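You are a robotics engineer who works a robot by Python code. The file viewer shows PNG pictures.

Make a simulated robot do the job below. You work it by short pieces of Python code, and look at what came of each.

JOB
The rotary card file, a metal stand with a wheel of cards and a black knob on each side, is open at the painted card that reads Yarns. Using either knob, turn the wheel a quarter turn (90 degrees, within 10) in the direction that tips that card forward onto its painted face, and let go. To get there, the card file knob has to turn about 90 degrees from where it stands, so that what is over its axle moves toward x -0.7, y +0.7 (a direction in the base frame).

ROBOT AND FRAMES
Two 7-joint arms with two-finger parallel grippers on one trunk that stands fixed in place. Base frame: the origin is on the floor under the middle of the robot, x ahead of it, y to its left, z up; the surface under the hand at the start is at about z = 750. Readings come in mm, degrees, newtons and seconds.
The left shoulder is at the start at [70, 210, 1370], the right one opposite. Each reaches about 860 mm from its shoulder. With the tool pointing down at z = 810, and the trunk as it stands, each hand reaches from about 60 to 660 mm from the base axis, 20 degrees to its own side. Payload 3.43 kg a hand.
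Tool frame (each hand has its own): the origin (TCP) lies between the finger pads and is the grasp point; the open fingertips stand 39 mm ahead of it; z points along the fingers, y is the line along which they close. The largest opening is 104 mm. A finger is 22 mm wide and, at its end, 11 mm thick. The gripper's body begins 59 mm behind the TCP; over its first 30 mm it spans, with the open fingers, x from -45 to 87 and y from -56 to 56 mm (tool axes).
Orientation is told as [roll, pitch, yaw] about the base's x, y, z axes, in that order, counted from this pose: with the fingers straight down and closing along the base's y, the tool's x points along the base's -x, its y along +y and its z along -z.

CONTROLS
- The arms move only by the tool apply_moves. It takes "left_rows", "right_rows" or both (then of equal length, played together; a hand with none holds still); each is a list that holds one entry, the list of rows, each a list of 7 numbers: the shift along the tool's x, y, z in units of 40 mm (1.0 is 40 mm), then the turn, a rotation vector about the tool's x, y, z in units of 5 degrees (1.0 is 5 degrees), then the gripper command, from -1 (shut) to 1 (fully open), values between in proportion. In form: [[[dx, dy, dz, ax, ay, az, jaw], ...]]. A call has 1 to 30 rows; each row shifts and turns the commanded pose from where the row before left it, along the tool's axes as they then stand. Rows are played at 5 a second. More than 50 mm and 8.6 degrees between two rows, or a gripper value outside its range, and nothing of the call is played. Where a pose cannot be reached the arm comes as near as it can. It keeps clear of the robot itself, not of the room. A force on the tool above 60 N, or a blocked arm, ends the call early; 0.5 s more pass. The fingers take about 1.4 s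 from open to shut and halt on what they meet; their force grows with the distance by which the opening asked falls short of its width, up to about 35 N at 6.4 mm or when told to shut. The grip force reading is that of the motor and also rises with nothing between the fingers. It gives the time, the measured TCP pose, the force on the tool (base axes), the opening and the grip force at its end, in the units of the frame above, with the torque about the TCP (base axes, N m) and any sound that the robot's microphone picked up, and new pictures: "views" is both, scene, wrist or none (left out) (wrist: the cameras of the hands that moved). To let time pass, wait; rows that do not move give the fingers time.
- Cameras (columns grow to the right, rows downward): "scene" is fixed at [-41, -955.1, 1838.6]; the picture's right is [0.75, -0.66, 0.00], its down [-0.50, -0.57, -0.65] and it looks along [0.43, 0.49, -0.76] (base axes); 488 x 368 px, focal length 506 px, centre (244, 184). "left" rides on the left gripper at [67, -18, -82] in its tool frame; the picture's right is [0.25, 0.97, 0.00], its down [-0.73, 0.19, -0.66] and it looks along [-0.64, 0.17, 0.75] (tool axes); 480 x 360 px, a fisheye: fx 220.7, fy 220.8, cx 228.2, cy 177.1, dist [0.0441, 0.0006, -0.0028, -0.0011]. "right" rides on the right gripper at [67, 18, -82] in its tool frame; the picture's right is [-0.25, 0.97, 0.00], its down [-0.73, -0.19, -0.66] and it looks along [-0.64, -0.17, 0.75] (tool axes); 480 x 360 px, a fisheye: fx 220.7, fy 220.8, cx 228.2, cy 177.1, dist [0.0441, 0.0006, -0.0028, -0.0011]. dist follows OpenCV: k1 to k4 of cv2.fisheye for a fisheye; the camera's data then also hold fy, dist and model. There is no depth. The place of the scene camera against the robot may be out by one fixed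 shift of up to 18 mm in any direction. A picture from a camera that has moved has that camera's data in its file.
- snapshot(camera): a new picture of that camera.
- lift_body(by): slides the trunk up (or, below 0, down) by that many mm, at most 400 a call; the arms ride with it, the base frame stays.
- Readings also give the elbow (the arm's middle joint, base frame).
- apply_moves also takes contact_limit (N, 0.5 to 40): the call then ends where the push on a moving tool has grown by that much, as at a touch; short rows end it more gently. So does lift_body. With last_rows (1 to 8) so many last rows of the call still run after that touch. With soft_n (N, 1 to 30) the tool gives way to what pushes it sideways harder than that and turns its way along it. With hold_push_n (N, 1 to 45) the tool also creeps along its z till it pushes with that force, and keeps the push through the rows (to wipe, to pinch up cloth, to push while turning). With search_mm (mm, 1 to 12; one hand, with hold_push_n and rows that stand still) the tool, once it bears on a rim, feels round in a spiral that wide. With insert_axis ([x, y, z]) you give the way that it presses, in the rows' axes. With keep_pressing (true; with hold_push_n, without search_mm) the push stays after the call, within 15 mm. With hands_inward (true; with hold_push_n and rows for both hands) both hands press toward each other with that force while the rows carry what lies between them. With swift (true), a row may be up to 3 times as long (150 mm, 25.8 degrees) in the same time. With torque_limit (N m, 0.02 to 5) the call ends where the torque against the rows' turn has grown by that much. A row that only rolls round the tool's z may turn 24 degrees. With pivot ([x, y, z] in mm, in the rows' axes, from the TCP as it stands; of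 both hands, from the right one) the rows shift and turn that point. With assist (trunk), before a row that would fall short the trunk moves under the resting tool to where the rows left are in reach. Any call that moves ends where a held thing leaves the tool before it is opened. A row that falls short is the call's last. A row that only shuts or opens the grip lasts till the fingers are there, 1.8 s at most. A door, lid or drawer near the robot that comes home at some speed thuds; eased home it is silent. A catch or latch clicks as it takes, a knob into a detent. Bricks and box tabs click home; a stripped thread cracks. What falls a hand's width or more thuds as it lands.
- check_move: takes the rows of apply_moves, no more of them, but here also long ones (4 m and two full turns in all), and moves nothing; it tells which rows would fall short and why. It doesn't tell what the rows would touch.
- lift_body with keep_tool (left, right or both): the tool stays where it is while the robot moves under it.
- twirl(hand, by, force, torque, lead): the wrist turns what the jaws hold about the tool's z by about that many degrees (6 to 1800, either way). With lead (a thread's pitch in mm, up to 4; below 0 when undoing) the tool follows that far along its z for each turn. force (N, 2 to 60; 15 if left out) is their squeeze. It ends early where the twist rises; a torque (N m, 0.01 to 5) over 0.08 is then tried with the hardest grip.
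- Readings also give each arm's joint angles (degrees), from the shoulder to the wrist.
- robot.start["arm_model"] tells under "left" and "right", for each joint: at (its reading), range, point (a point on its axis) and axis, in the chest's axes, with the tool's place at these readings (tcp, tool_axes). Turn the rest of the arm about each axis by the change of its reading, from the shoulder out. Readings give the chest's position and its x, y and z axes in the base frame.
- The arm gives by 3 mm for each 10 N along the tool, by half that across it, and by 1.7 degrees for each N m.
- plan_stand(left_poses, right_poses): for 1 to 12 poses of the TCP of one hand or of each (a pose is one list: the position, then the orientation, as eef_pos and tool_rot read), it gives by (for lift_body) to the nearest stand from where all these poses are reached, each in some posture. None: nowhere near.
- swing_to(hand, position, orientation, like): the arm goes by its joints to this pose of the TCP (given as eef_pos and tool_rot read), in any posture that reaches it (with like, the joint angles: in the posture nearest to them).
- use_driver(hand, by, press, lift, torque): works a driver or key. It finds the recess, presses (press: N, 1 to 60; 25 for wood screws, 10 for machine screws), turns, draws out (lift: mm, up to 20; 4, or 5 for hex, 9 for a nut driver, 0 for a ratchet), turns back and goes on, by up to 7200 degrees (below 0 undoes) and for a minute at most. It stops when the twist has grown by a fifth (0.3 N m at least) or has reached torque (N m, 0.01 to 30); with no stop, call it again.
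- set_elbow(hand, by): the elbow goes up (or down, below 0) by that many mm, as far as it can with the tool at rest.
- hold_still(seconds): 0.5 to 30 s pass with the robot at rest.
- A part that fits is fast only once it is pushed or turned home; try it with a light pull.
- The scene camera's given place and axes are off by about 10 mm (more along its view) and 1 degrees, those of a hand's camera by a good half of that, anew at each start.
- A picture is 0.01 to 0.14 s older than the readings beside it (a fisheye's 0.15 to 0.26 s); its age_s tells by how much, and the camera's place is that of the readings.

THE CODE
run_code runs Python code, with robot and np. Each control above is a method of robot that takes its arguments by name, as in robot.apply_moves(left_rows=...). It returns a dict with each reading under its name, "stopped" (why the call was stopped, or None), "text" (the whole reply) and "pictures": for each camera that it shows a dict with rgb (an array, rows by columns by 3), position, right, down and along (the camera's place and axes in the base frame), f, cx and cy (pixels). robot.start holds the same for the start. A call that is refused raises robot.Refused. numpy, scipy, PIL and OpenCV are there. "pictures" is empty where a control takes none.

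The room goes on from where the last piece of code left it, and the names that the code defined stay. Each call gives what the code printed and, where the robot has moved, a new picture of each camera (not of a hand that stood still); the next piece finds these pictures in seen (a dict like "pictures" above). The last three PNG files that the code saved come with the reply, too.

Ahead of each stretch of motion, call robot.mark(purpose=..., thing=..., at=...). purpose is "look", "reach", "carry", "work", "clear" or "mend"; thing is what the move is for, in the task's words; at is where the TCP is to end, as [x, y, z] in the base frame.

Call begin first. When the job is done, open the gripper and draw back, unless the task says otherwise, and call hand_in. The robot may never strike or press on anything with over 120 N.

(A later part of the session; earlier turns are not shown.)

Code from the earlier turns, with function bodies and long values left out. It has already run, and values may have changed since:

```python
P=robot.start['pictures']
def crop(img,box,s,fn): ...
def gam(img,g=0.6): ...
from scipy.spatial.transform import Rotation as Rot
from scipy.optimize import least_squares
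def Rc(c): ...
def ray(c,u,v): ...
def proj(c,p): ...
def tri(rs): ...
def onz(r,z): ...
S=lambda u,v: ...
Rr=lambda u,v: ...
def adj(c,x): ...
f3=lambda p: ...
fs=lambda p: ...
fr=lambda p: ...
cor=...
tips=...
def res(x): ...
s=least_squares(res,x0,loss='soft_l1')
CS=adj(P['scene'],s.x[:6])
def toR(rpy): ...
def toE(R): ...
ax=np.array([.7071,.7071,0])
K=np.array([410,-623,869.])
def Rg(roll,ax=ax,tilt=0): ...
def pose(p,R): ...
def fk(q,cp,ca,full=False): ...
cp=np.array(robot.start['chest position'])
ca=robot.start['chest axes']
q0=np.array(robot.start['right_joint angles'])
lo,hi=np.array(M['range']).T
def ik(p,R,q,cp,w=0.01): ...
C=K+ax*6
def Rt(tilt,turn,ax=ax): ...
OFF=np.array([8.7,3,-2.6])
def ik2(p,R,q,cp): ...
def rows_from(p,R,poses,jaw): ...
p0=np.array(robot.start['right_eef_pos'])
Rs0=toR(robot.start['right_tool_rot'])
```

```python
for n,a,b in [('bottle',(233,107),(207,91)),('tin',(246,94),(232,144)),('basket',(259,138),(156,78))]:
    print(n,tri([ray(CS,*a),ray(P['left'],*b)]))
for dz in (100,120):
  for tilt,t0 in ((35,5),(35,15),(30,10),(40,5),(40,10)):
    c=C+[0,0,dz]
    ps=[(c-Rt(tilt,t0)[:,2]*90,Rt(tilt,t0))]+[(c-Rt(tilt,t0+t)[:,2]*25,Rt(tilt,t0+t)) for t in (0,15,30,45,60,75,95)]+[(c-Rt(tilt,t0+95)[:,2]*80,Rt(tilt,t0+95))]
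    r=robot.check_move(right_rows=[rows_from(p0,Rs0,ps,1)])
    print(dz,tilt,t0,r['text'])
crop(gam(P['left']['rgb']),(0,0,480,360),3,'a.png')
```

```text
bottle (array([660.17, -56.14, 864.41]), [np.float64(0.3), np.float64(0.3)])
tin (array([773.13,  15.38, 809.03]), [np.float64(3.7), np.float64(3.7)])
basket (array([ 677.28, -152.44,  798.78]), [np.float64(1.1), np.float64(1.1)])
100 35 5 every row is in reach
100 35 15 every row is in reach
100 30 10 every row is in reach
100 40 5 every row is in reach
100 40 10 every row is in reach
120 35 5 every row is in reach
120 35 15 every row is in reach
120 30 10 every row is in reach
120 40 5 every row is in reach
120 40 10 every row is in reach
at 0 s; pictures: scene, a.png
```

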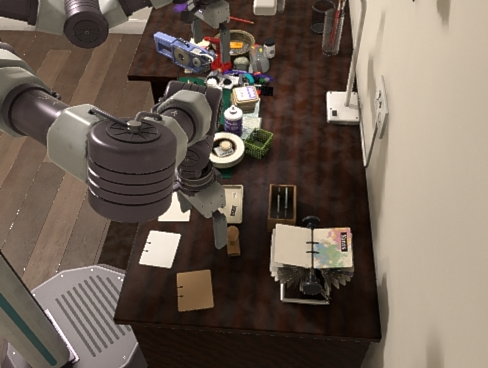

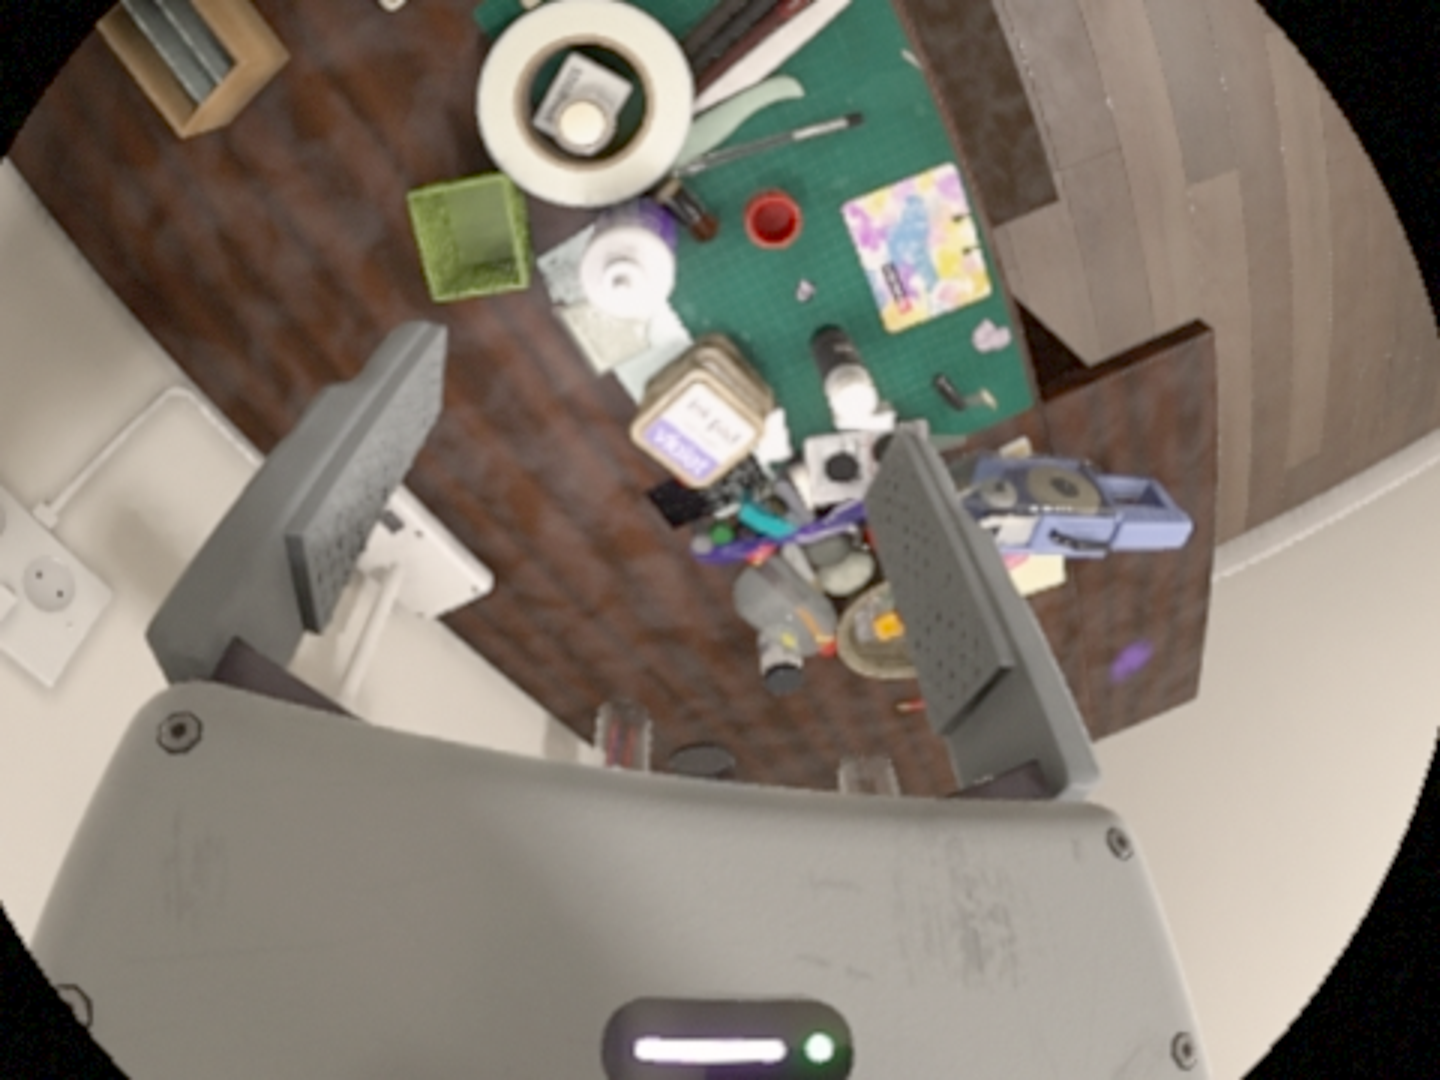

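```python
TILT,T0=35,10
Rp=Rt(TILT,T0); pre=C-Rp[:,2]*100
def snap(cam,n=5):
    ps=[robot.snapshot(camera=cam)['pictures'][cam] for i in range(n)]
    c=dict(ps[-1]); c['rgb']=np.mean([p['rgb'].astype(float) for p in ps],0); return c
def cur(r): return np.array(r['right_eef_pos']),toR(r['right_tool_rot'])
robot.mark(purpose='reach',thing='card file knob',at=[float(a) for a in pre])
r=robot.lift_body(by=-110); print(r['text'])
V1=snap('right')
p,R=cur(r)
ctrl=np.array([255,-640,960.])
N=14; ps=[];jw=[]
for i in range(1,N+1):
    u=i/N; u=u*u*(3-2*u)
    ps.append(((1-u)**2*p+2*u*(1-u)*ctrl+u*u*pre,Rot.from_rotvec(u*Rot.from_matrix(Rp@R.T).as_rotvec()).as_matrix()@R)); jw.append(1-0.5*u)
rows=rows_from(p,R,ps,jw)
ck=robot.check_move(right_rows=[rows])['text'];print(ck)
if r['stopped'] is None and 'every row' in ck:
    r=robot.apply_moves(right_rows=[rows]); print(r['text']); print(pre,toE(Rp))
    V2=snap('right')
    crop(gam(V2['rgb']),(0,0,480,360),3,'b.png')
crop(gam(V1['rgb']),(0,0,480,360),3,'a.png')
```

```text
time: 2.0
left_eef_pos: [612.0, -35.3, 995.3]
left_tool_rot: [-0.1, -0.2, 0.1]
left_wrist_force: [-0.1, -0.5, -0.3]
left_ft_torque: [-0.03, -0.01, 0.03]
left_finger_gap: 104.1
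left_finger_force: 0.1
left_joint angles: [55.3, -19.6, -15.6, 56.2, 5.9, -114.0, 19.4]
left_elbow: [359.5, 83.7, 1093.2]
right_eef_pos: [278.6, -429.9, 938.6]
right_tool_rot: [0.3, -0.2, 0.4]
right_wrist_force: [0.0, 0.7, -0.1]
right_ft_torque: [0.0, -0.01, 0.0]
right_finger_gap: 103.9
right_finger_force: 0.0
right_joint angles: [-29.6, 99.5, 7.6, 130.1, -67.5, -7.3, 131.4]
right_elbow: [126.8, -557.3, 1298.5]
trunk travel left (down, up): [-755.0, 185.0]
chest position: [-9.4, -3.7, 1262.0]
chest axes: [[1.0, 0.0, 0.0075], [0.0, 1.0, 0.0021], [-0.0075, -0.0021, 1.0]]
every row is in reach
time: 5.3
left_eef_pos: [611.9, -35.7, 994.8]
left_tool_rot: [0.0, -0.2, 0.1]
left_wrist_force: [0.2, -0.4, 0.9]
left_ft_torque: [-0.01, 0.01, -0.01]
left_finger_gap: 104.1
left_finger_force: 0.0
left_joint angles: [55.3, -19.6, -15.5, 56.3, 5.9, -114.1, 19.3]
left_elbow: [358.3, 83.4, 1094.6]
right_eef_pos: [349.1, -670.1, 925.6]
right_tool_rot: [-17.1, -53.3, 58.8]
right_wrist_force: [0.1, 0.0, 0.0]
right_ft_torque: [-0.03, 0.04, -0.02]
right_finger_gap: 78.4
right_finger_force: 0.0
right_joint angles: [15.6, 75.7, -75.2, 28.4, 55.1, 73.2, 94.9]
right_elbow: [108.1, -546.5, 1148.1]
right joints allow a turn about the tool's z of: [170.0, -270.0]
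trunk travel left (down, up): [-755.0, 185.0]
chest position: [-9.6, -3.7, 1260.6]
chest axes: [[1.0, -0.0003, 0.0077], [0.0002, 1.0, 0.003], [-0.0077, -0.003, 1.0]]
[ 349.28 -669.64  925.49] [-17.09 -53.78  58.93]
at 5 s; pictures: scene, right, left, b.png, a.png
```

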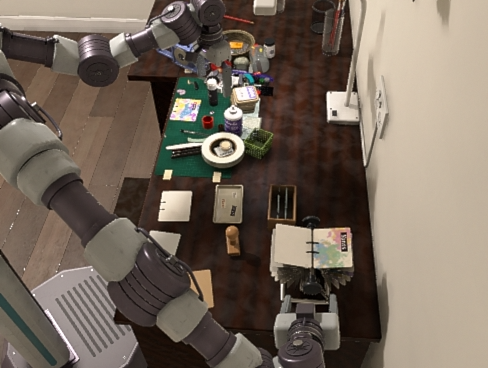

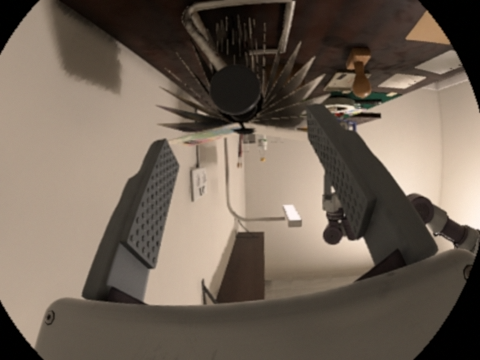

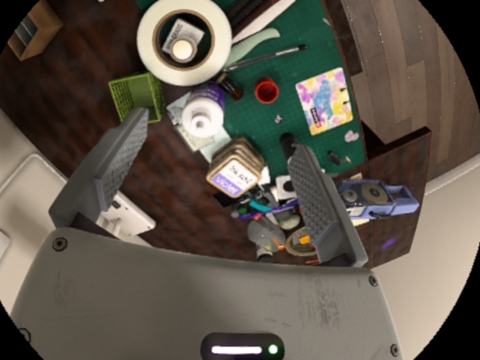

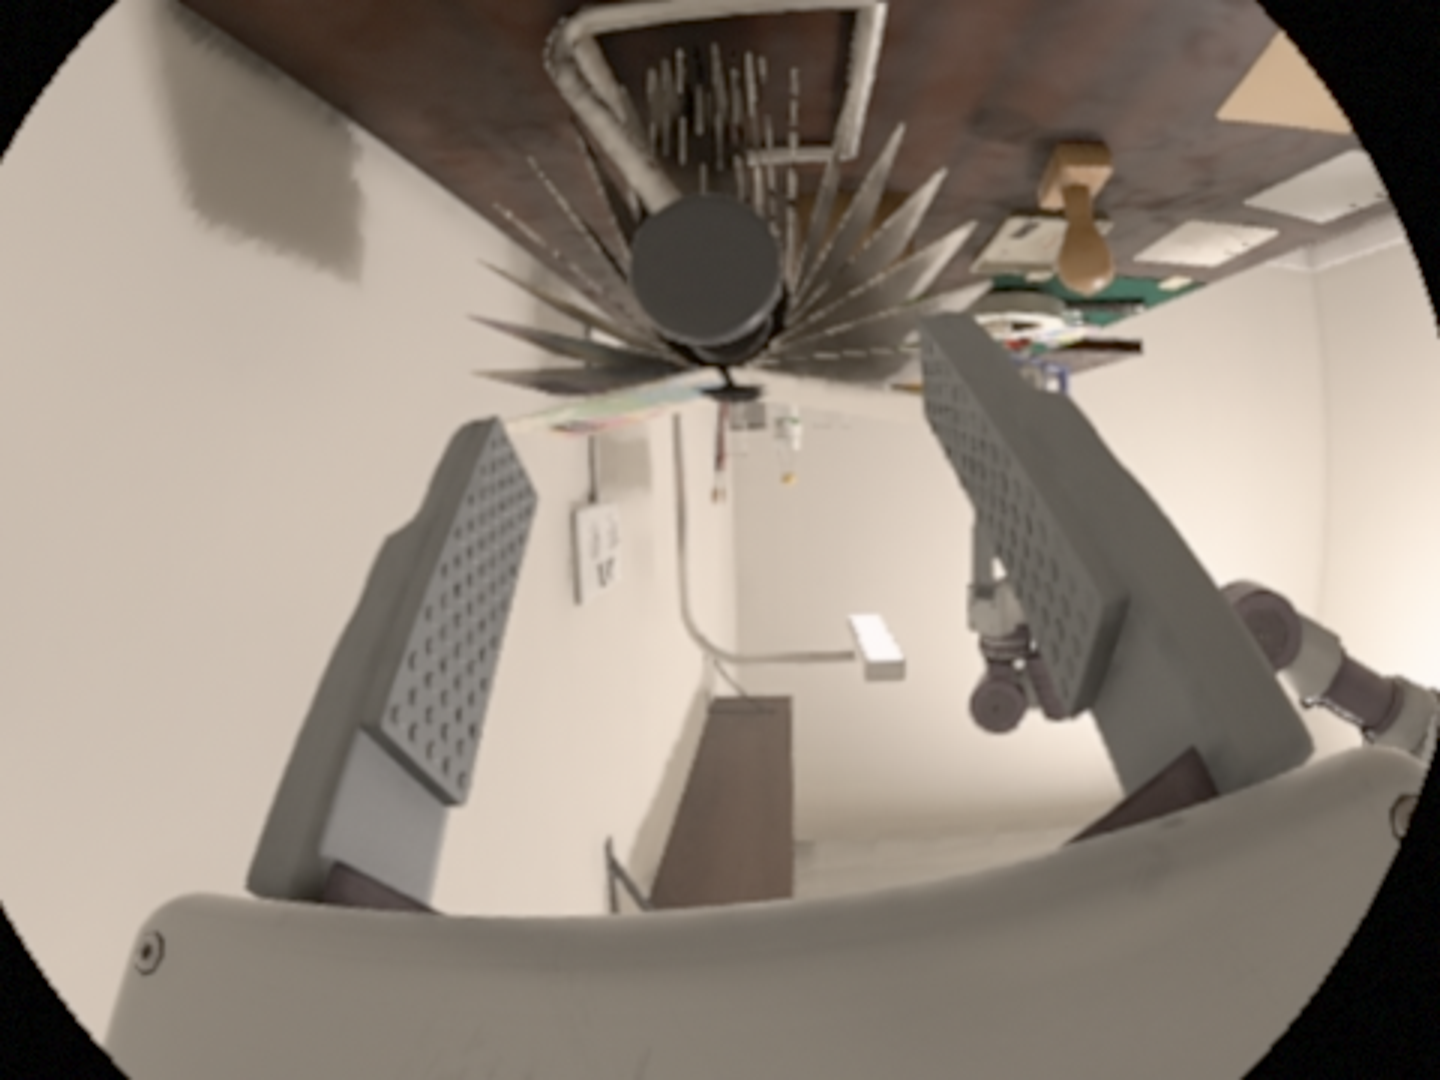

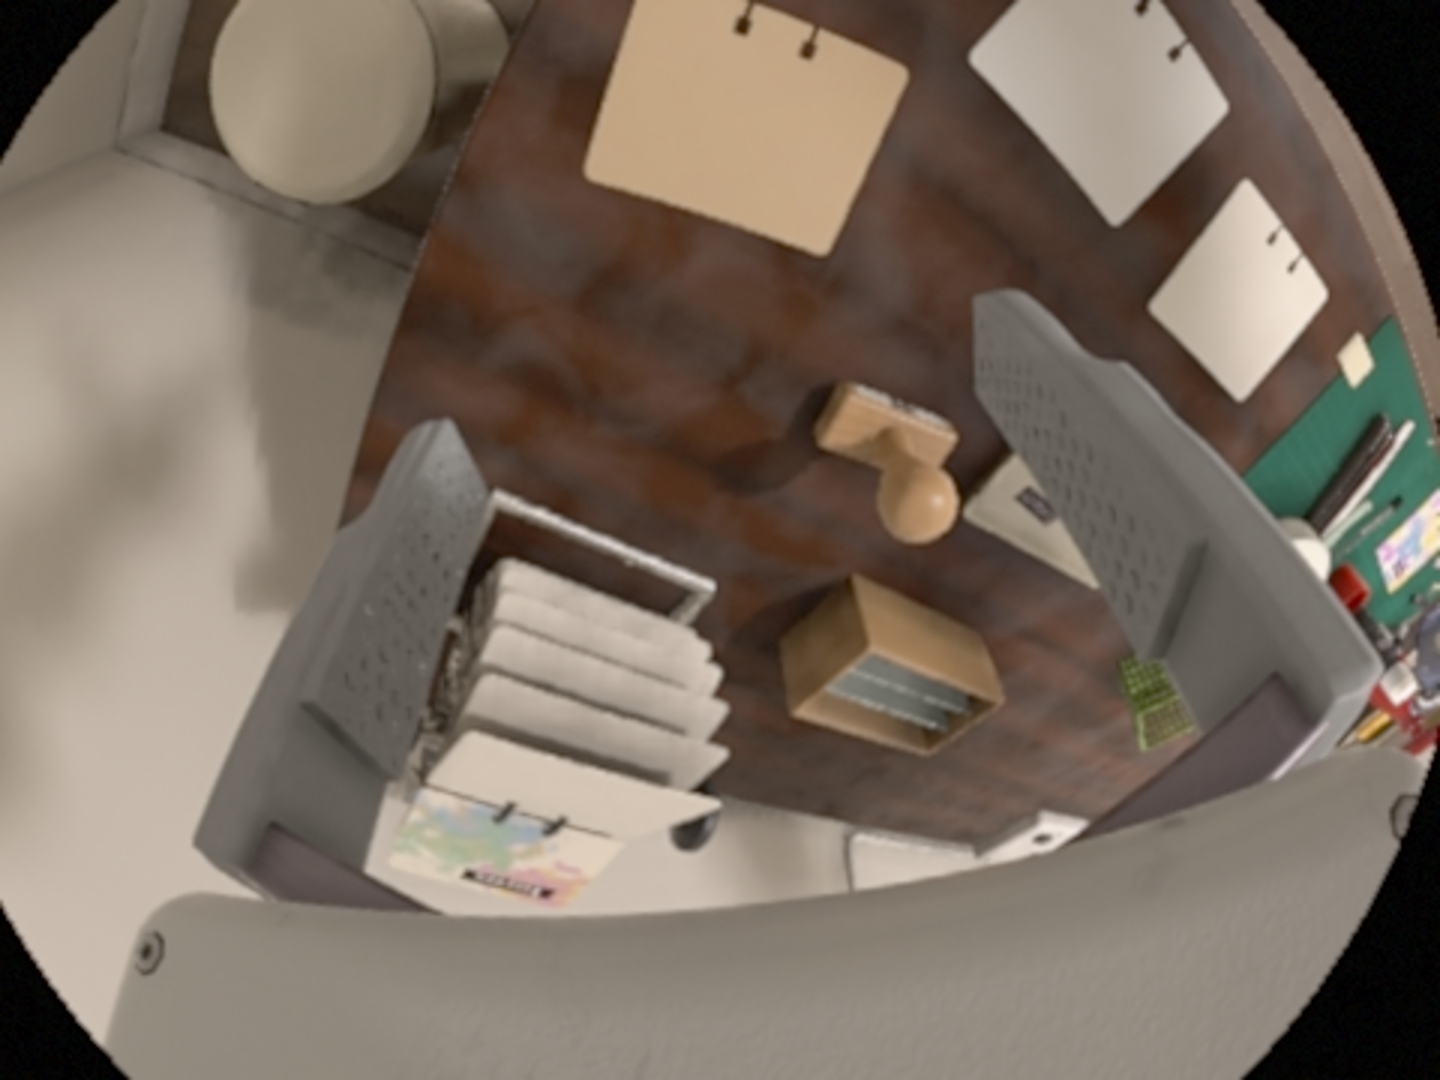

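```python
S2=snap('scene')
crop(gam(V2['rgb'],.5),(170,0,310,150),7,'a.png')
crop(gam(S2['rgb'],.5),(270,255,350,335),12,'b.png')
crop(gam(S2['rgb'],.5),(290,205,335,240),16,'c.png')
print(V2['position'],proj(V2,K),proj(V2,[[535,-496,869],[437,-594.7,891],[387.8,-563,757]]))
```

```text
[ 264.5 -733.9  914.9] [[229.06  98.11]] [[245.51 124.18]
 [236.27 128.79]
 [284.36   2.81]]
at 5 s; pictures: a.png, b.png, c.png
```

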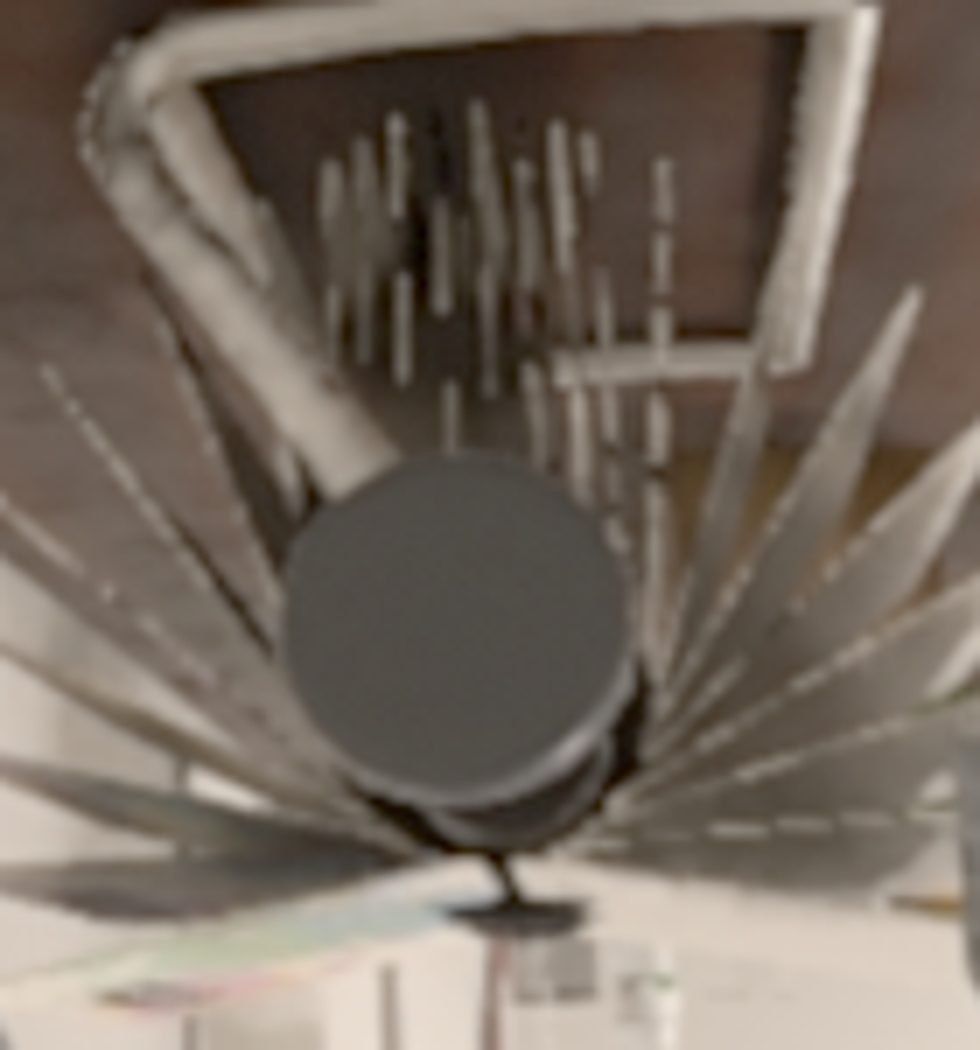

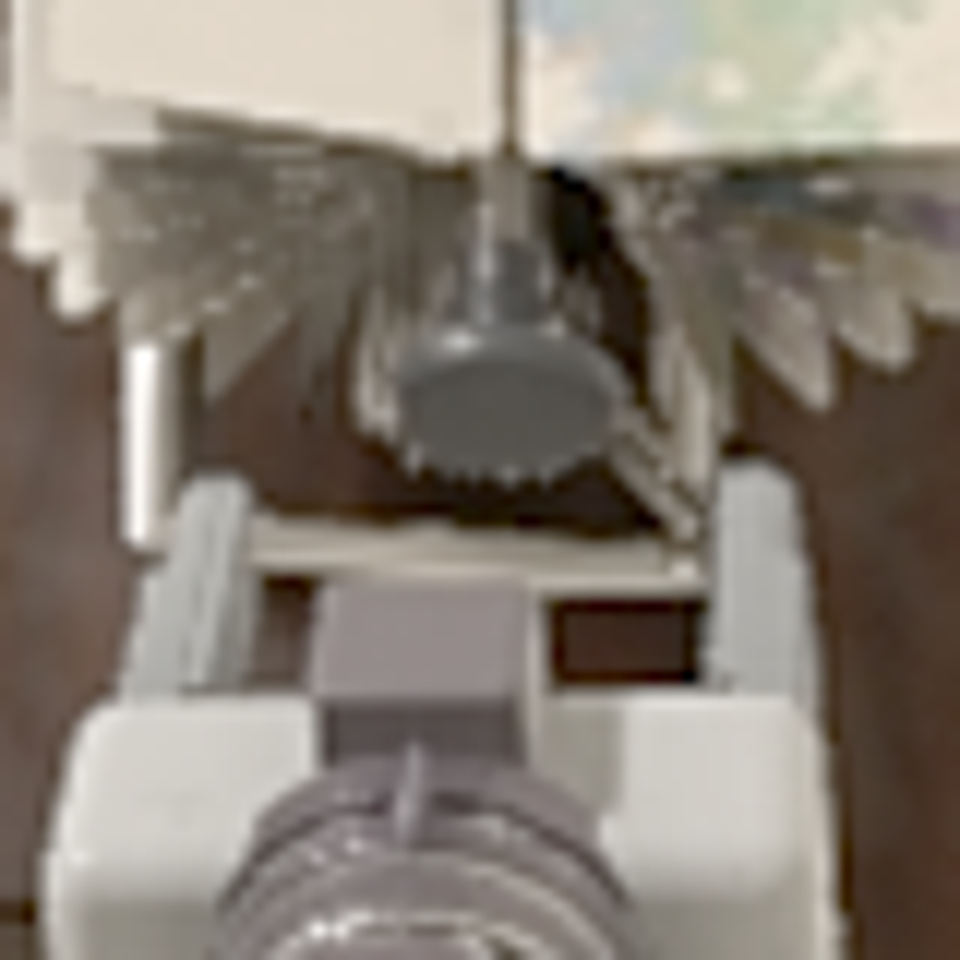

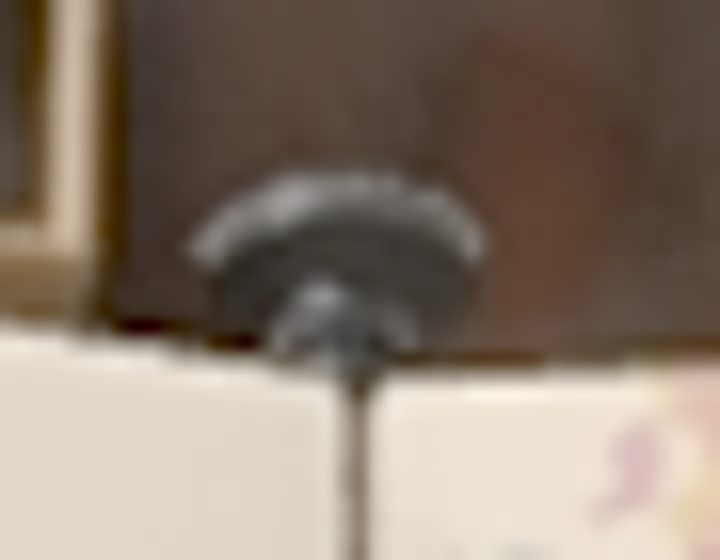

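```python
V0=P['right']; p2,R2=cur(r)
Rm=R2.T@Rc(V2); tm=R2.T@(V2['position']-p2); print(tm)
def hand(c,x):
    Rtool=Rc(c)@Rm.T
    return adj(c,np.r_[Rtool@x[:3],Rtool@x[3:6]])
f2=lambda p:np.array([170,0])+np.array(p)/7-.5
fb=lambda p:np.array([270,255])+np.array(p)/12-.5
obs={n:{'s':a,0:b} for n,a,b,z in cor}; Z={n:z for n,a,b,z in cor}
for n,uv in {'b1':(910,70),'b2':(825,257),'b3':(582,176),'w1':(1230,108),'w2':(1116,228),'w3':(967,58),'w4':(1146,305),'w5':(1246,177),'x1':(1005,700),'x2':(930,756),'x3':(790,712),'x4':(870,645),'blank far':(722,803),'blank near':(467,729),'spine far':(622,838),'spine near':(423,786),'paint far':(573,909),'paint near':(386,867),'ring far':(555,824),'ring near':(505,810),'base':(497,498)}.items(): obs[n][1]=f3(uv)
obs['b2'][2]=f3((1217,118));obs['base'][2]=f2((848,8));obs['spine near'][2]=f2((490,855))
obs['base far']={0:f3((706,471)),1:f3((709,586)),2:f2((790,358))}
obs['stamp']={'s':f3((700,695)),0:f3((861,377)),1:f3((918,503)),2:f3((1085,265))}
obs['face']={'s':fb((508,418)),2:f2((456,620))}
obs['base rear']={'s':fs((622,860)),2:f2((150,70))}
names=list(obs)
tips2=tips+[(p2+R2@[-9,44,39],fb((220,478))),(p2+R2@[-9,-44,39],fb((755,462)))]
pads=[((497,417),(920,322)),((538,497),(922,410)),((378,727),(1110,605)),((465,800),(1075,712))]
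pad0=np.array([[10,39],[-10,39],[10,-20],[-10,-20.]])
def cams(x): return {'s':adj(P['scene'],x[:6]),0:hand(V0,x[6:12]),1:hand(V1,x[6:12]),2:hand(V2,x[6:12])}
def res(x):
    cs=cams(x);dz=x[12]
    r=list(x[:3]/12)+list(x[3:6]/.7)+list(x[6:9]/3.5)+list(x[9:12]/.5)+[dz/5]
    for i,n in enumerate(names):
        p=x[21+3*i:24+3*i]
        for k,uv in obs[n].items(): r+=list((proj(cs[k],p)[0]-uv)/.6)
        if Z.get(n): r.append((p[2]-Z[n]-dz)/.7)
    for p,uv in tips2: r+=list((proj(cs['s'],p)[0]-uv)/1.5)
    pd=x[13:21].reshape(4,2)
    for (a,b),(px,pz) in zip(pads,pd):
        r+=list((proj(cs[2],p2+R2@[px,-39.2,pz])[0]-f3(a))/1.5)+list((proj(cs[2],p2+R2@[px,39.2,pz])[0]-f3(b))/1.5)
    r+=[(pd[0,0]+pd[1,0])/2,(pd[2,0]+pd[3,0])/2,(pd[0,1]-39)/2,(pd[1,1]-39)/2]
    return np.array(r)
x0=np.r_[s.x[:6],np.zeros(7),pad0.ravel()]; cs=cams(x0)
x0=np.r_[x0,np.concatenate([tri([ray(cs[k],*uv) for k,uv in obs[n].items()])[0] for n in names])]
s2=least_squares(res,x0,loss='soft_l1'); print(s2.cost,len(s2.fun),s2.x[:21])
PT={n:s2.x[21+3*i:24+3*i] for i,n in enumerate(names)}; cs=cams(s2.x)
for n in names: print(n,PT[n],{k:(proj(cs[k],PT[n])[0]-uv).round(1).tolist() for k,uv in obs[n].items()})
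for a,b in [('blank far','blank near'),('spine far','spine near'),('paint far','paint near'),('base far','base'),('far knob','face')]:
    d=PT[a]-PT[b]; print(a,np.degrees(np.arctan2(d[1],d[0])),np.linalg.norm(d))
def onpl(r,p,n): o,d=r; return o+d*((p-o)@n)/(d@n)
print([np.linalg.norm(onpl(ray(cs[2],*f2(uv)),PT['face'],ax)-PT['face']) for uv in [(282,620),(630,620),(456,450),(456,790)]])
```

```text
[ 67.38  16.26 -80.85]
53.34146895460891 210 [ 18.9    9.07  -1.81   0.68   1.17   0.85  -5.52  -5.92   6.87  -0.14
   0.33   0.1    1.12  10.01  32.55 -10.25  34.51  11.06 -36.3   -9.24
 -35.41]
b1 [ 241.57 -339.13  752.17] {'s': [1.3, 0.4], 0: [-0.0, -0.5], 1: [0.3, 0.1]}
b2 [ 310.3  -384.22  751.96] {'s': [-1.4, -0.1], 0: [-0.9, -0.4], 1: [0.1, 0.1], 2: [-0.7, 0.4]}
b3 [ 254.07 -469.37  751.96] {'s': [-0.1, -1.0], 0: [0.0, 0.2], 1: [-0.3, -0.2]}
w1 [ 264.18 -187.69  752.11] {'s': [-0.1, 0.6], 0: [-0.0, -0.0], 1: [0.2, 0.2]}
w2 [ 317.25 -250.36  752.09] {'s': [-0.4, 0.8], 0: [-0.1, -0.1], 1: [0.2, 0.4]}
w3 [ 238.98 -316.58  752.09] {'s': [-0.2, -0.7], 0: [0.2, 0.2], 1: [-0.4, -0.2]}
w4 [ 357.   -230.79  752.1 ] {'s': [-0.8, 0.0], 0: [0.0, 0.0], 1: [-0.2, 0.2]}
w5 [ 295.9  -175.8   752.14] {'s': [0.5, -0.3], 0: [0.1, 0.1], 1: [-0.1, -0.4]}
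x1 [ 570.81 -311.35  807.61] {'s': [0.4, 0.3], 0: [-0.0, -0.4], 1: [0.4, 0.3]}
x2 [ 624.29 -357.23  805.04] {'s': [-0.1, 0.0], 0: [0.0, 0.4], 1: [-0.1, -0.2]}
x3 [ 540.46 -441.41  804.06] {'s': [-0.2, 0.1], 0: [0.2, 1.0], 1: [-0.2, -0.4]}
x4 [ 491.24 -392.77  805.99] {'s': [0.2, -0.4], 0: [-0.1, -1.7], 1: [0.0, 0.3]}
blank far [ 450.81 -465.24  900.48] {'s': [0.2, -0.1], 0: [-0.3, -0.5], 1: [0.2, 0.2]}
blank near [ 379.9  -536.38  900.08] {'s': [0.2, -0.2], 0: [-1.0, -0.4], 1: [0.4, 0.1]}
spine far [ 509.65 -522.79  885.71] {'s': [0.2, 0.8], 0: [-0.5, -0.4], 1: [2.7, 0.6]}
spine near [ 438.23 -595.37  885.62] {'s': [0.7, -0.0], 0: [-0.3, 0.1], 1: [0.3, -0.9], 2: [0.1, 0.3]}
paint far [ 571.39 -580.44  898.55] {'s': [-0.1, -0.5], 0: [0.5, 0.4], 1: [-1.8, -0.6]}
paint near [ 496.15 -653.32  901.34] {'s': [-0.1, -0.3], 0: [-0.3, 0.4], 1: [0.1, -0.5]}
ring far [ 481.97 -549.83  887.64] {'s': [0.1, 0.2], 0: [-0.0, -0.2], 1: [0.2, 0.3]}
ring near [ 464.41 -567.22  887.55] {'s': [0.0, 0.3], 0: [0.1, -0.2], 1: [0.0, 0.2]}
far knob [ 534.56 -495.59  863.72] {'s': [-0.0, 0.6], 0: [0.2, 0.3]}
base [ 387.98 -561.37  756.58] {'s': [1.1, -1.3], 0: [0.9, 0.4], 1: [-0.2, -0.2], 2: [0.2, -2.2]}
base far [ 475.66 -471.94  757.75] {0: [-0.1, 0.6], 1: [0.1, 0.2], 2: [0.4, -0.5]}
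stamp [ 397.22 -368.26  811.72] {'s': [-0.5, 0.8], 0: [0.3, 0.4], 1: [-0.1, -0.0], 2: [-0.1, 0.1]}
face [ 409.14 -623.48  863.88] {'s': [-0.5, -0.0], 2: [-0.1, 0.0]}
base rear [ 458.67 -636.59  761.95] {'s': [-0.2, -0.1], 2: [-0.1, -0.0]}
blank far 45.092430334915115 100.44351839376648
spine far 45.45967546792129 101.82448494261294
paint far 44.09005088484261 104.79257986580996
base far 45.56329526442216 125.2474898974563
far knob 45.55842272008627 179.12486376186823
[np.float64(20.029967693668763), np.float64(19.698061909479478), np.float64(20.90520312325417), np.float64(19.816955598290065)]
at 5 s; pictures: none, as the robot has not moved
```

```python
a=np.radians(45.4); ax=np.array([np.cos(a),np.sin(a),0]); C=PT['face']+3.5*ax
G=25
Rgp=Rt(TILT,T0,ax); pg=C-Rgp[:,2]*G
def line(p,R,p1,R1,N):
    out=[]
    for i in range(1,N+1):
        u=i/N;u=u*u*(3-2*u)
        out.append((p+(p1-p)*u,Rot.from_rotvec(u*Rot.from_matrix(R1@R.T).as_rotvec()).as_matrix()@R))
    return out
rows=rows_from(pre,Rp,line(pre,Rp,pg,Rgp,8),np.linspace(.46,.15,8))
turn=[(C-Rt(TILT,T0+t,ax)[:,2]*G,Rt(TILT,T0+t,ax)) for t in np.linspace(6,90,15)]
ck=robot.check_move(right_rows=[rows+rows_from(pg,Rgp,turn,-1)])['text'];print(ck)
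if 'every row' in ck:
    robot.mark(purpose='reach',thing='card file knob',at=[float(a) for a in pg])
    r=robot.apply_moves(right_rows=[rows]); print(r['text']); print(pg,toE(Rgp))
    V3=snap('right');S3=snap('scene')
    crop(gam(V3['rgb']),(0,0,480,360),3,'a.png')
    crop(gam(S3['rgb'],.5),(270,245,350,325),12,'b.png')
    print(proj(hand(V3,s2.x[6:12]),PT['face'])*3+1.5)
```

```text
every row is in reach
time: 8.1
left_eef_pos: [612.6, -35.6, 994.0]
left_tool_rot: [0.0, -0.2, 0.1]
left_wrist_force: [-0.4, 0.4, -0.5]
left_ft_torque: [0.0, 0.0, -0.01]
left_finger_gap: 104.1
left_finger_force: 0.1
left_joint angles: [55.3, -19.5, -15.6, 56.3, 5.9, -114.1, 19.3]
left_elbow: [358.3, 83.4, 1094.6]
right_eef_pos: [397.6, -633.8, 878.4]
right_tool_rot: [-17.0, -53.6, 59.0]
right_wrist_force: [-0.1, -0.5, 0.2]
right_ft_torque: [-0.02, -0.02, 0.02]
right_finger_gap: 59.3
right_finger_force: 0.1
right_joint angles: [27.3, 68.2, -91.6, 24.5, 55.8, 66.2, 95.7]
right_elbow: [143.8, -530.7, 1117.6]
right joints allow a turn about the tool's z of: [170.0, -270.0]
trunk travel left (down, up): [-755.0, 185.0]
chest position: [-9.1, -3.5, 1260.6]
chest axes: [[1.0, 0.0, 0.0074], [0.0, 1.0, 0.0028], [-0.0074, -0.0028, 1.0]]
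[ 395.44 -633.82  878.  ] [-17.09 -53.78  59.33]
[[719.41 426.59]]
at 8 s; pictures: scene, right, a.png, b.png
```

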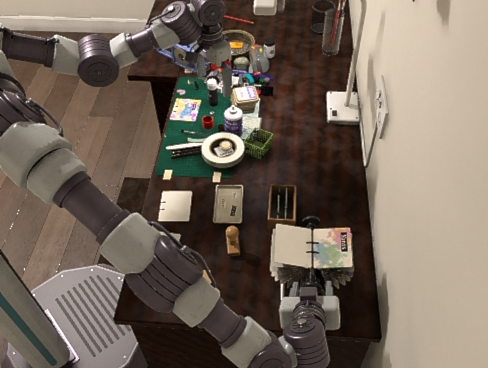

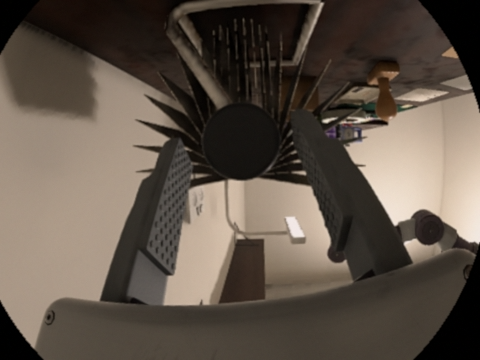

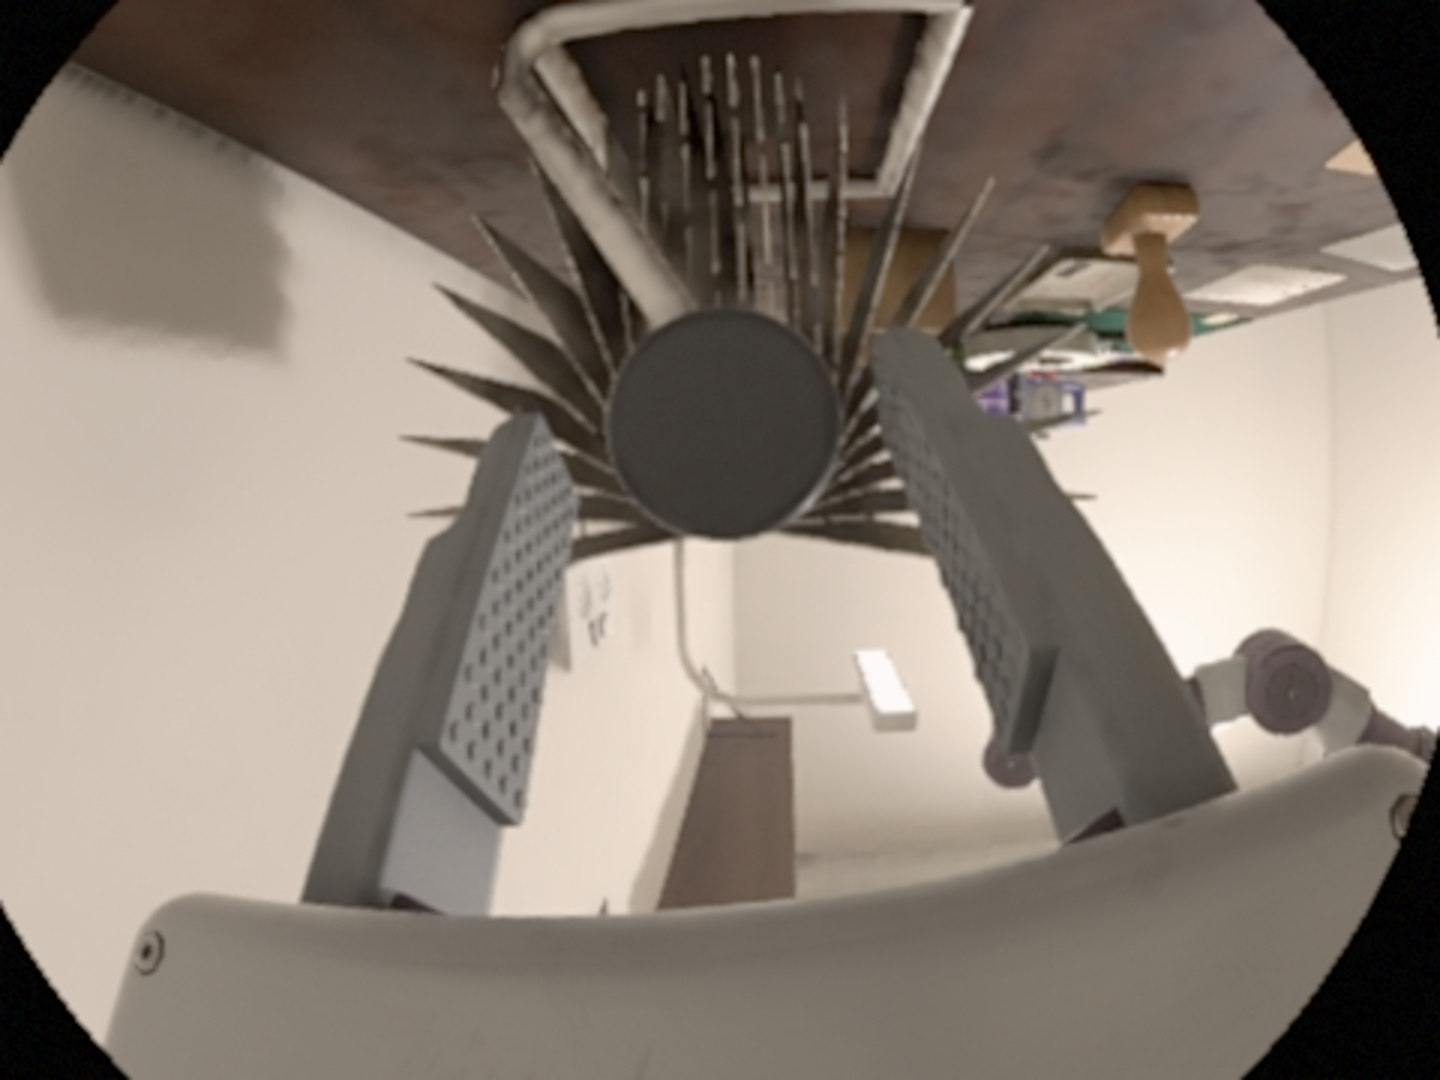

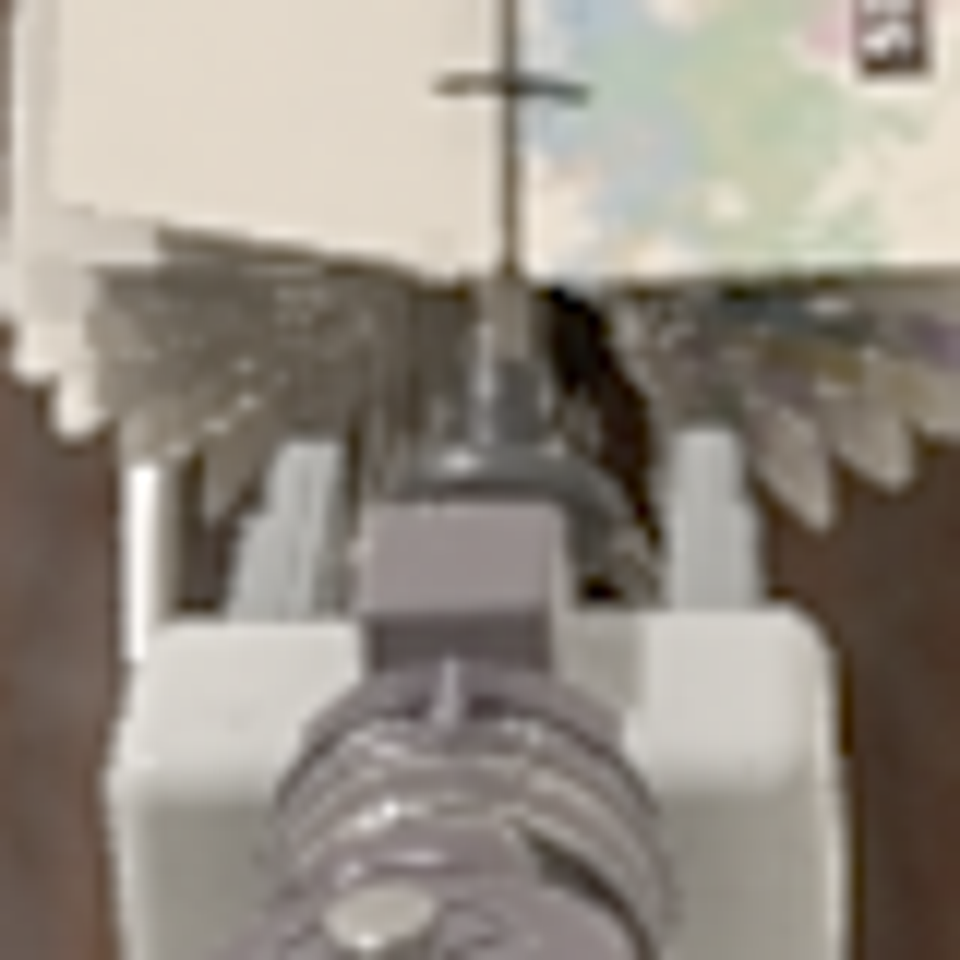

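```python
c3=hand(V3,s2.x[6:12]); p3,R3=cur(r)
F=onpl(ray(c3,*f3((723,423))),PT['face'],ax)
print(F,[round(np.linalg.norm(onpl(ray(c3,*f3(uv)),F,ax)-F),1) for uv in [(607,423),(839,423),(723,307),(723,540)]])
C=F+3.5*ax; ct=R3.T@(C-p3); print('knob in tool',ct)
if abs(ct[1])<4:
    robot.mark(purpose='reach',thing='card file knob',at=[float(a) for a in p3+R3[:,1]*ct[1]])
    r=robot.apply_moves(right_rows=[[[0,float(ct[1]/40),0,0,0,0,-.1],[0,0,0,0,0,0,-.4],[0,0,0,0,0,0,-.4]]]); print(r['text'])
    V4=snap('right');crop(gam(V4['rgb']),(0,0,480,360),3,'a.png')
```

```text
[ 408.69 -623.03  863.28] [np.float64(20.4), np.float64(19.6), np.float64(20.1), np.float64(20.0)]
knob in tool [ 1.29  2.37 24.1 ]
time: 9.1
left_eef_pos: [612.7, -35.6, 994.0]
left_tool_rot: [0.0, -0.2, 0.1]
left_wrist_force: [0.2, 0.2, 0.3]
left_mean force: [0.04, 0.16, 0.24]
left_ft_torque: [0.02, 0.02, 0.0]
left_finger_gap: 104.1
left_finger_force: 0.1
left_joint angles: [55.3, -19.5, -15.6, 56.3, 5.9, -114.1, 19.3]
left_elbow: [358.3, 83.4, 1094.6]
right_eef_pos: [395.7, -631.9, 878.4]
right_tool_rot: [-17.1, -53.5, 59.2]
right_wrist_force: [0.5, 0.2, 0.6]
right_mean force: [0.4, 0.02, 0.01]
right_ft_torque: [0.05, -0.03, -0.03]
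right_finger_gap: 41.8
right_finger_force: 32.2
right_joint angles: [27.0, 68.2, -92.0, 24.9, 56.6, 65.5, 96.1]
right_elbow: [141.6, -527.4, 1115.0]
right joints allow a turn about the tool's z of: [180.0, -270.0]
trunk travel left (down, up): [-755.0, 185.0]
chest position: [-9.1, -3.5, 1260.6]
chest axes: [[1.0, 0.0, 0.0074], [0.0, 1.0, 0.0028], [-0.0074, -0.0028, 1.0]]
at 9 s; pictures: scene, right, a.png
```

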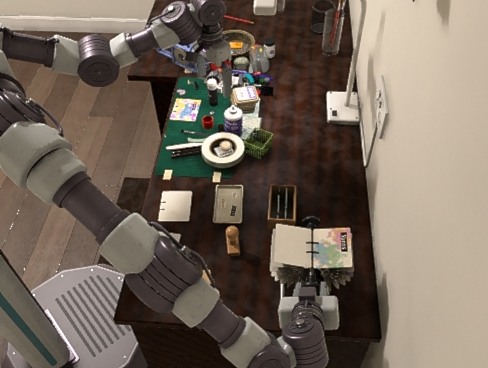

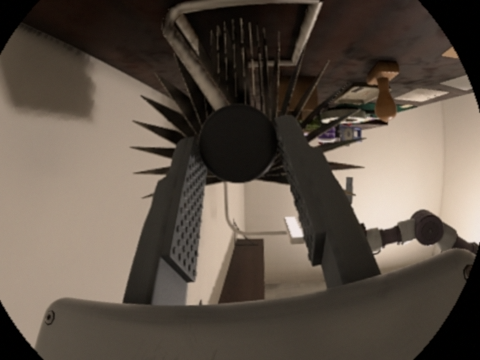

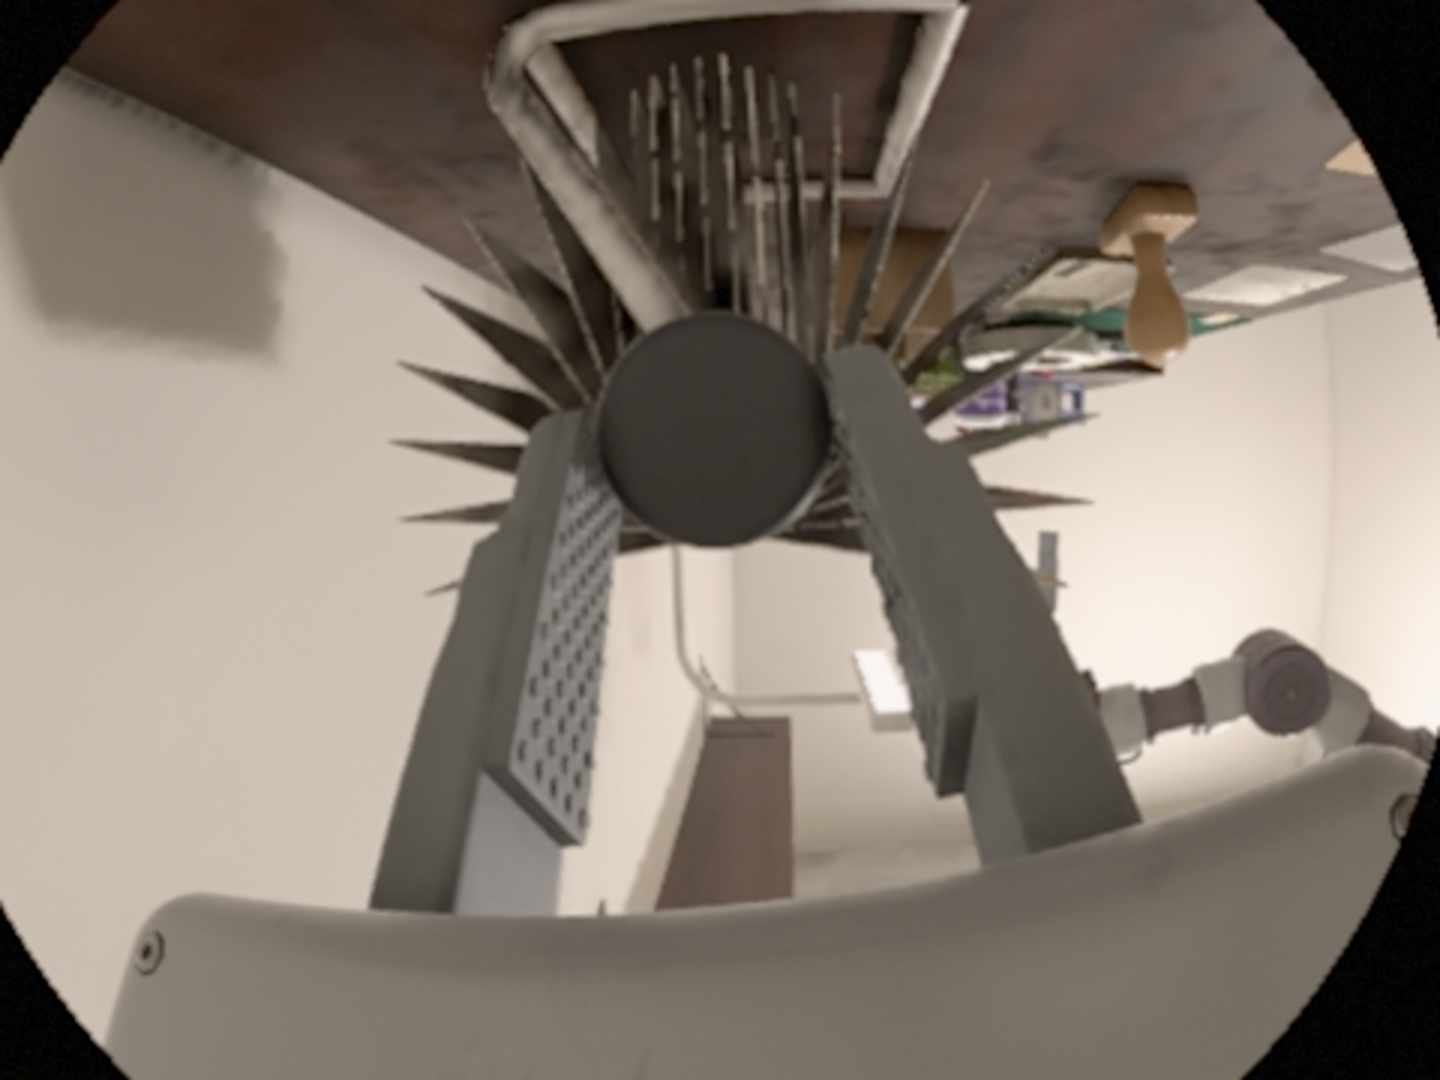

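```python
p4,R4=cur(r); c4=hand(V4,s2.x[6:12])
C=onpl(ray(c4,*f3((715,429))),PT['face']+4*ax,ax); ct=R4.T@(C-p4); print(C,ct)
piv=[float(ct[0]),0.,float(ct[2])]
w=R4.T@(-ax); print('top moves',np.cross(-ax,[0,0,1]))
st=np.array([1.5,3.5]+[5]*16+[3.5,1.5]); print(st.sum())
rows=[[0,0,0]+[float(a) for a in w*d/5]+[-.4] for d in st]
Q=Rot.from_rotvec(-ax*np.pi/2).as_matrix()
robot.mark(purpose='work',thing='card file knob',at=[float(a) for a in C+Q@(p4-C)])
r=robot.apply_moves(right_rows=[rows],pivot=piv,contact_limit=18); print(r['text'])
p5,R5=cur(r); rv=np.degrees(Rot.from_matrix(R5@R4.T).as_rotvec()); print(rv,rv@-ax,p5+R5@piv,p4+R4@piv)
V5=snap('right');S5=snap('scene')
crop(gam(V5['rgb']),(0,0,480,360),3,'a.png');crop(gam(S5['rgb']),(250,195,380,325),8,'b.png')
```

```text
[ 413.08 -621.75  862.14] [ 2.59 -2.29 25.64]
top moves [-0.71  0.7   0.  ]
90.0
time: 15.2
left_eef_pos: [611.3, -36.1, 994.2]
left_tool_rot: [-0.1, -0.2, 0.1]
left_wrist_force: [-0.1, 0.0, 0.7]
left_ft_torque: [0.01, -0.01, 0.01]
left_finger_gap: 104.1
left_finger_force: 0.2
left_joint angles: [55.3, -19.6, -15.6, 55.8, 5.9, -113.7, 19.4]
left_elbow: [357.7, 85.8, 1094.9]
right_eef_pos: [385.6, -621.1, 859.5]
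right_tool_rot: [-95.6, 8.7, 99.4]
right_wrist_force: [-4.5, -0.8, 7.9]
right_ft_torque: [-0.19, 0.07, -0.18]
right_finger_gap: 41.8
right_finger_force: 31.9
right_joint angles: [-11.4, 47.6, -3.6, 42.7, 20.2, 64.9, -35.3]
right_elbow: [53.4, -475.5, 1015.6]
right joints allow a turn about the tool's z of: [270.0, -170.0]
trunk travel left (down, up): [-755.0, 185.0]
chest position: [-10.0, -2.0, 1260.8]
chest axes: [[1.0, -0.0003, 0.0087], [0.0003, 1.0, 0.0019], [-0.0087, -0.0019, 1.0]]
[-63.89 -63.74   0.19] 90.24735453862394 [ 411.13 -619.08  862.37] [ 411.48 -620.16  861.74]
at 16 s; pictures: scene, right, a.png, b.png
```

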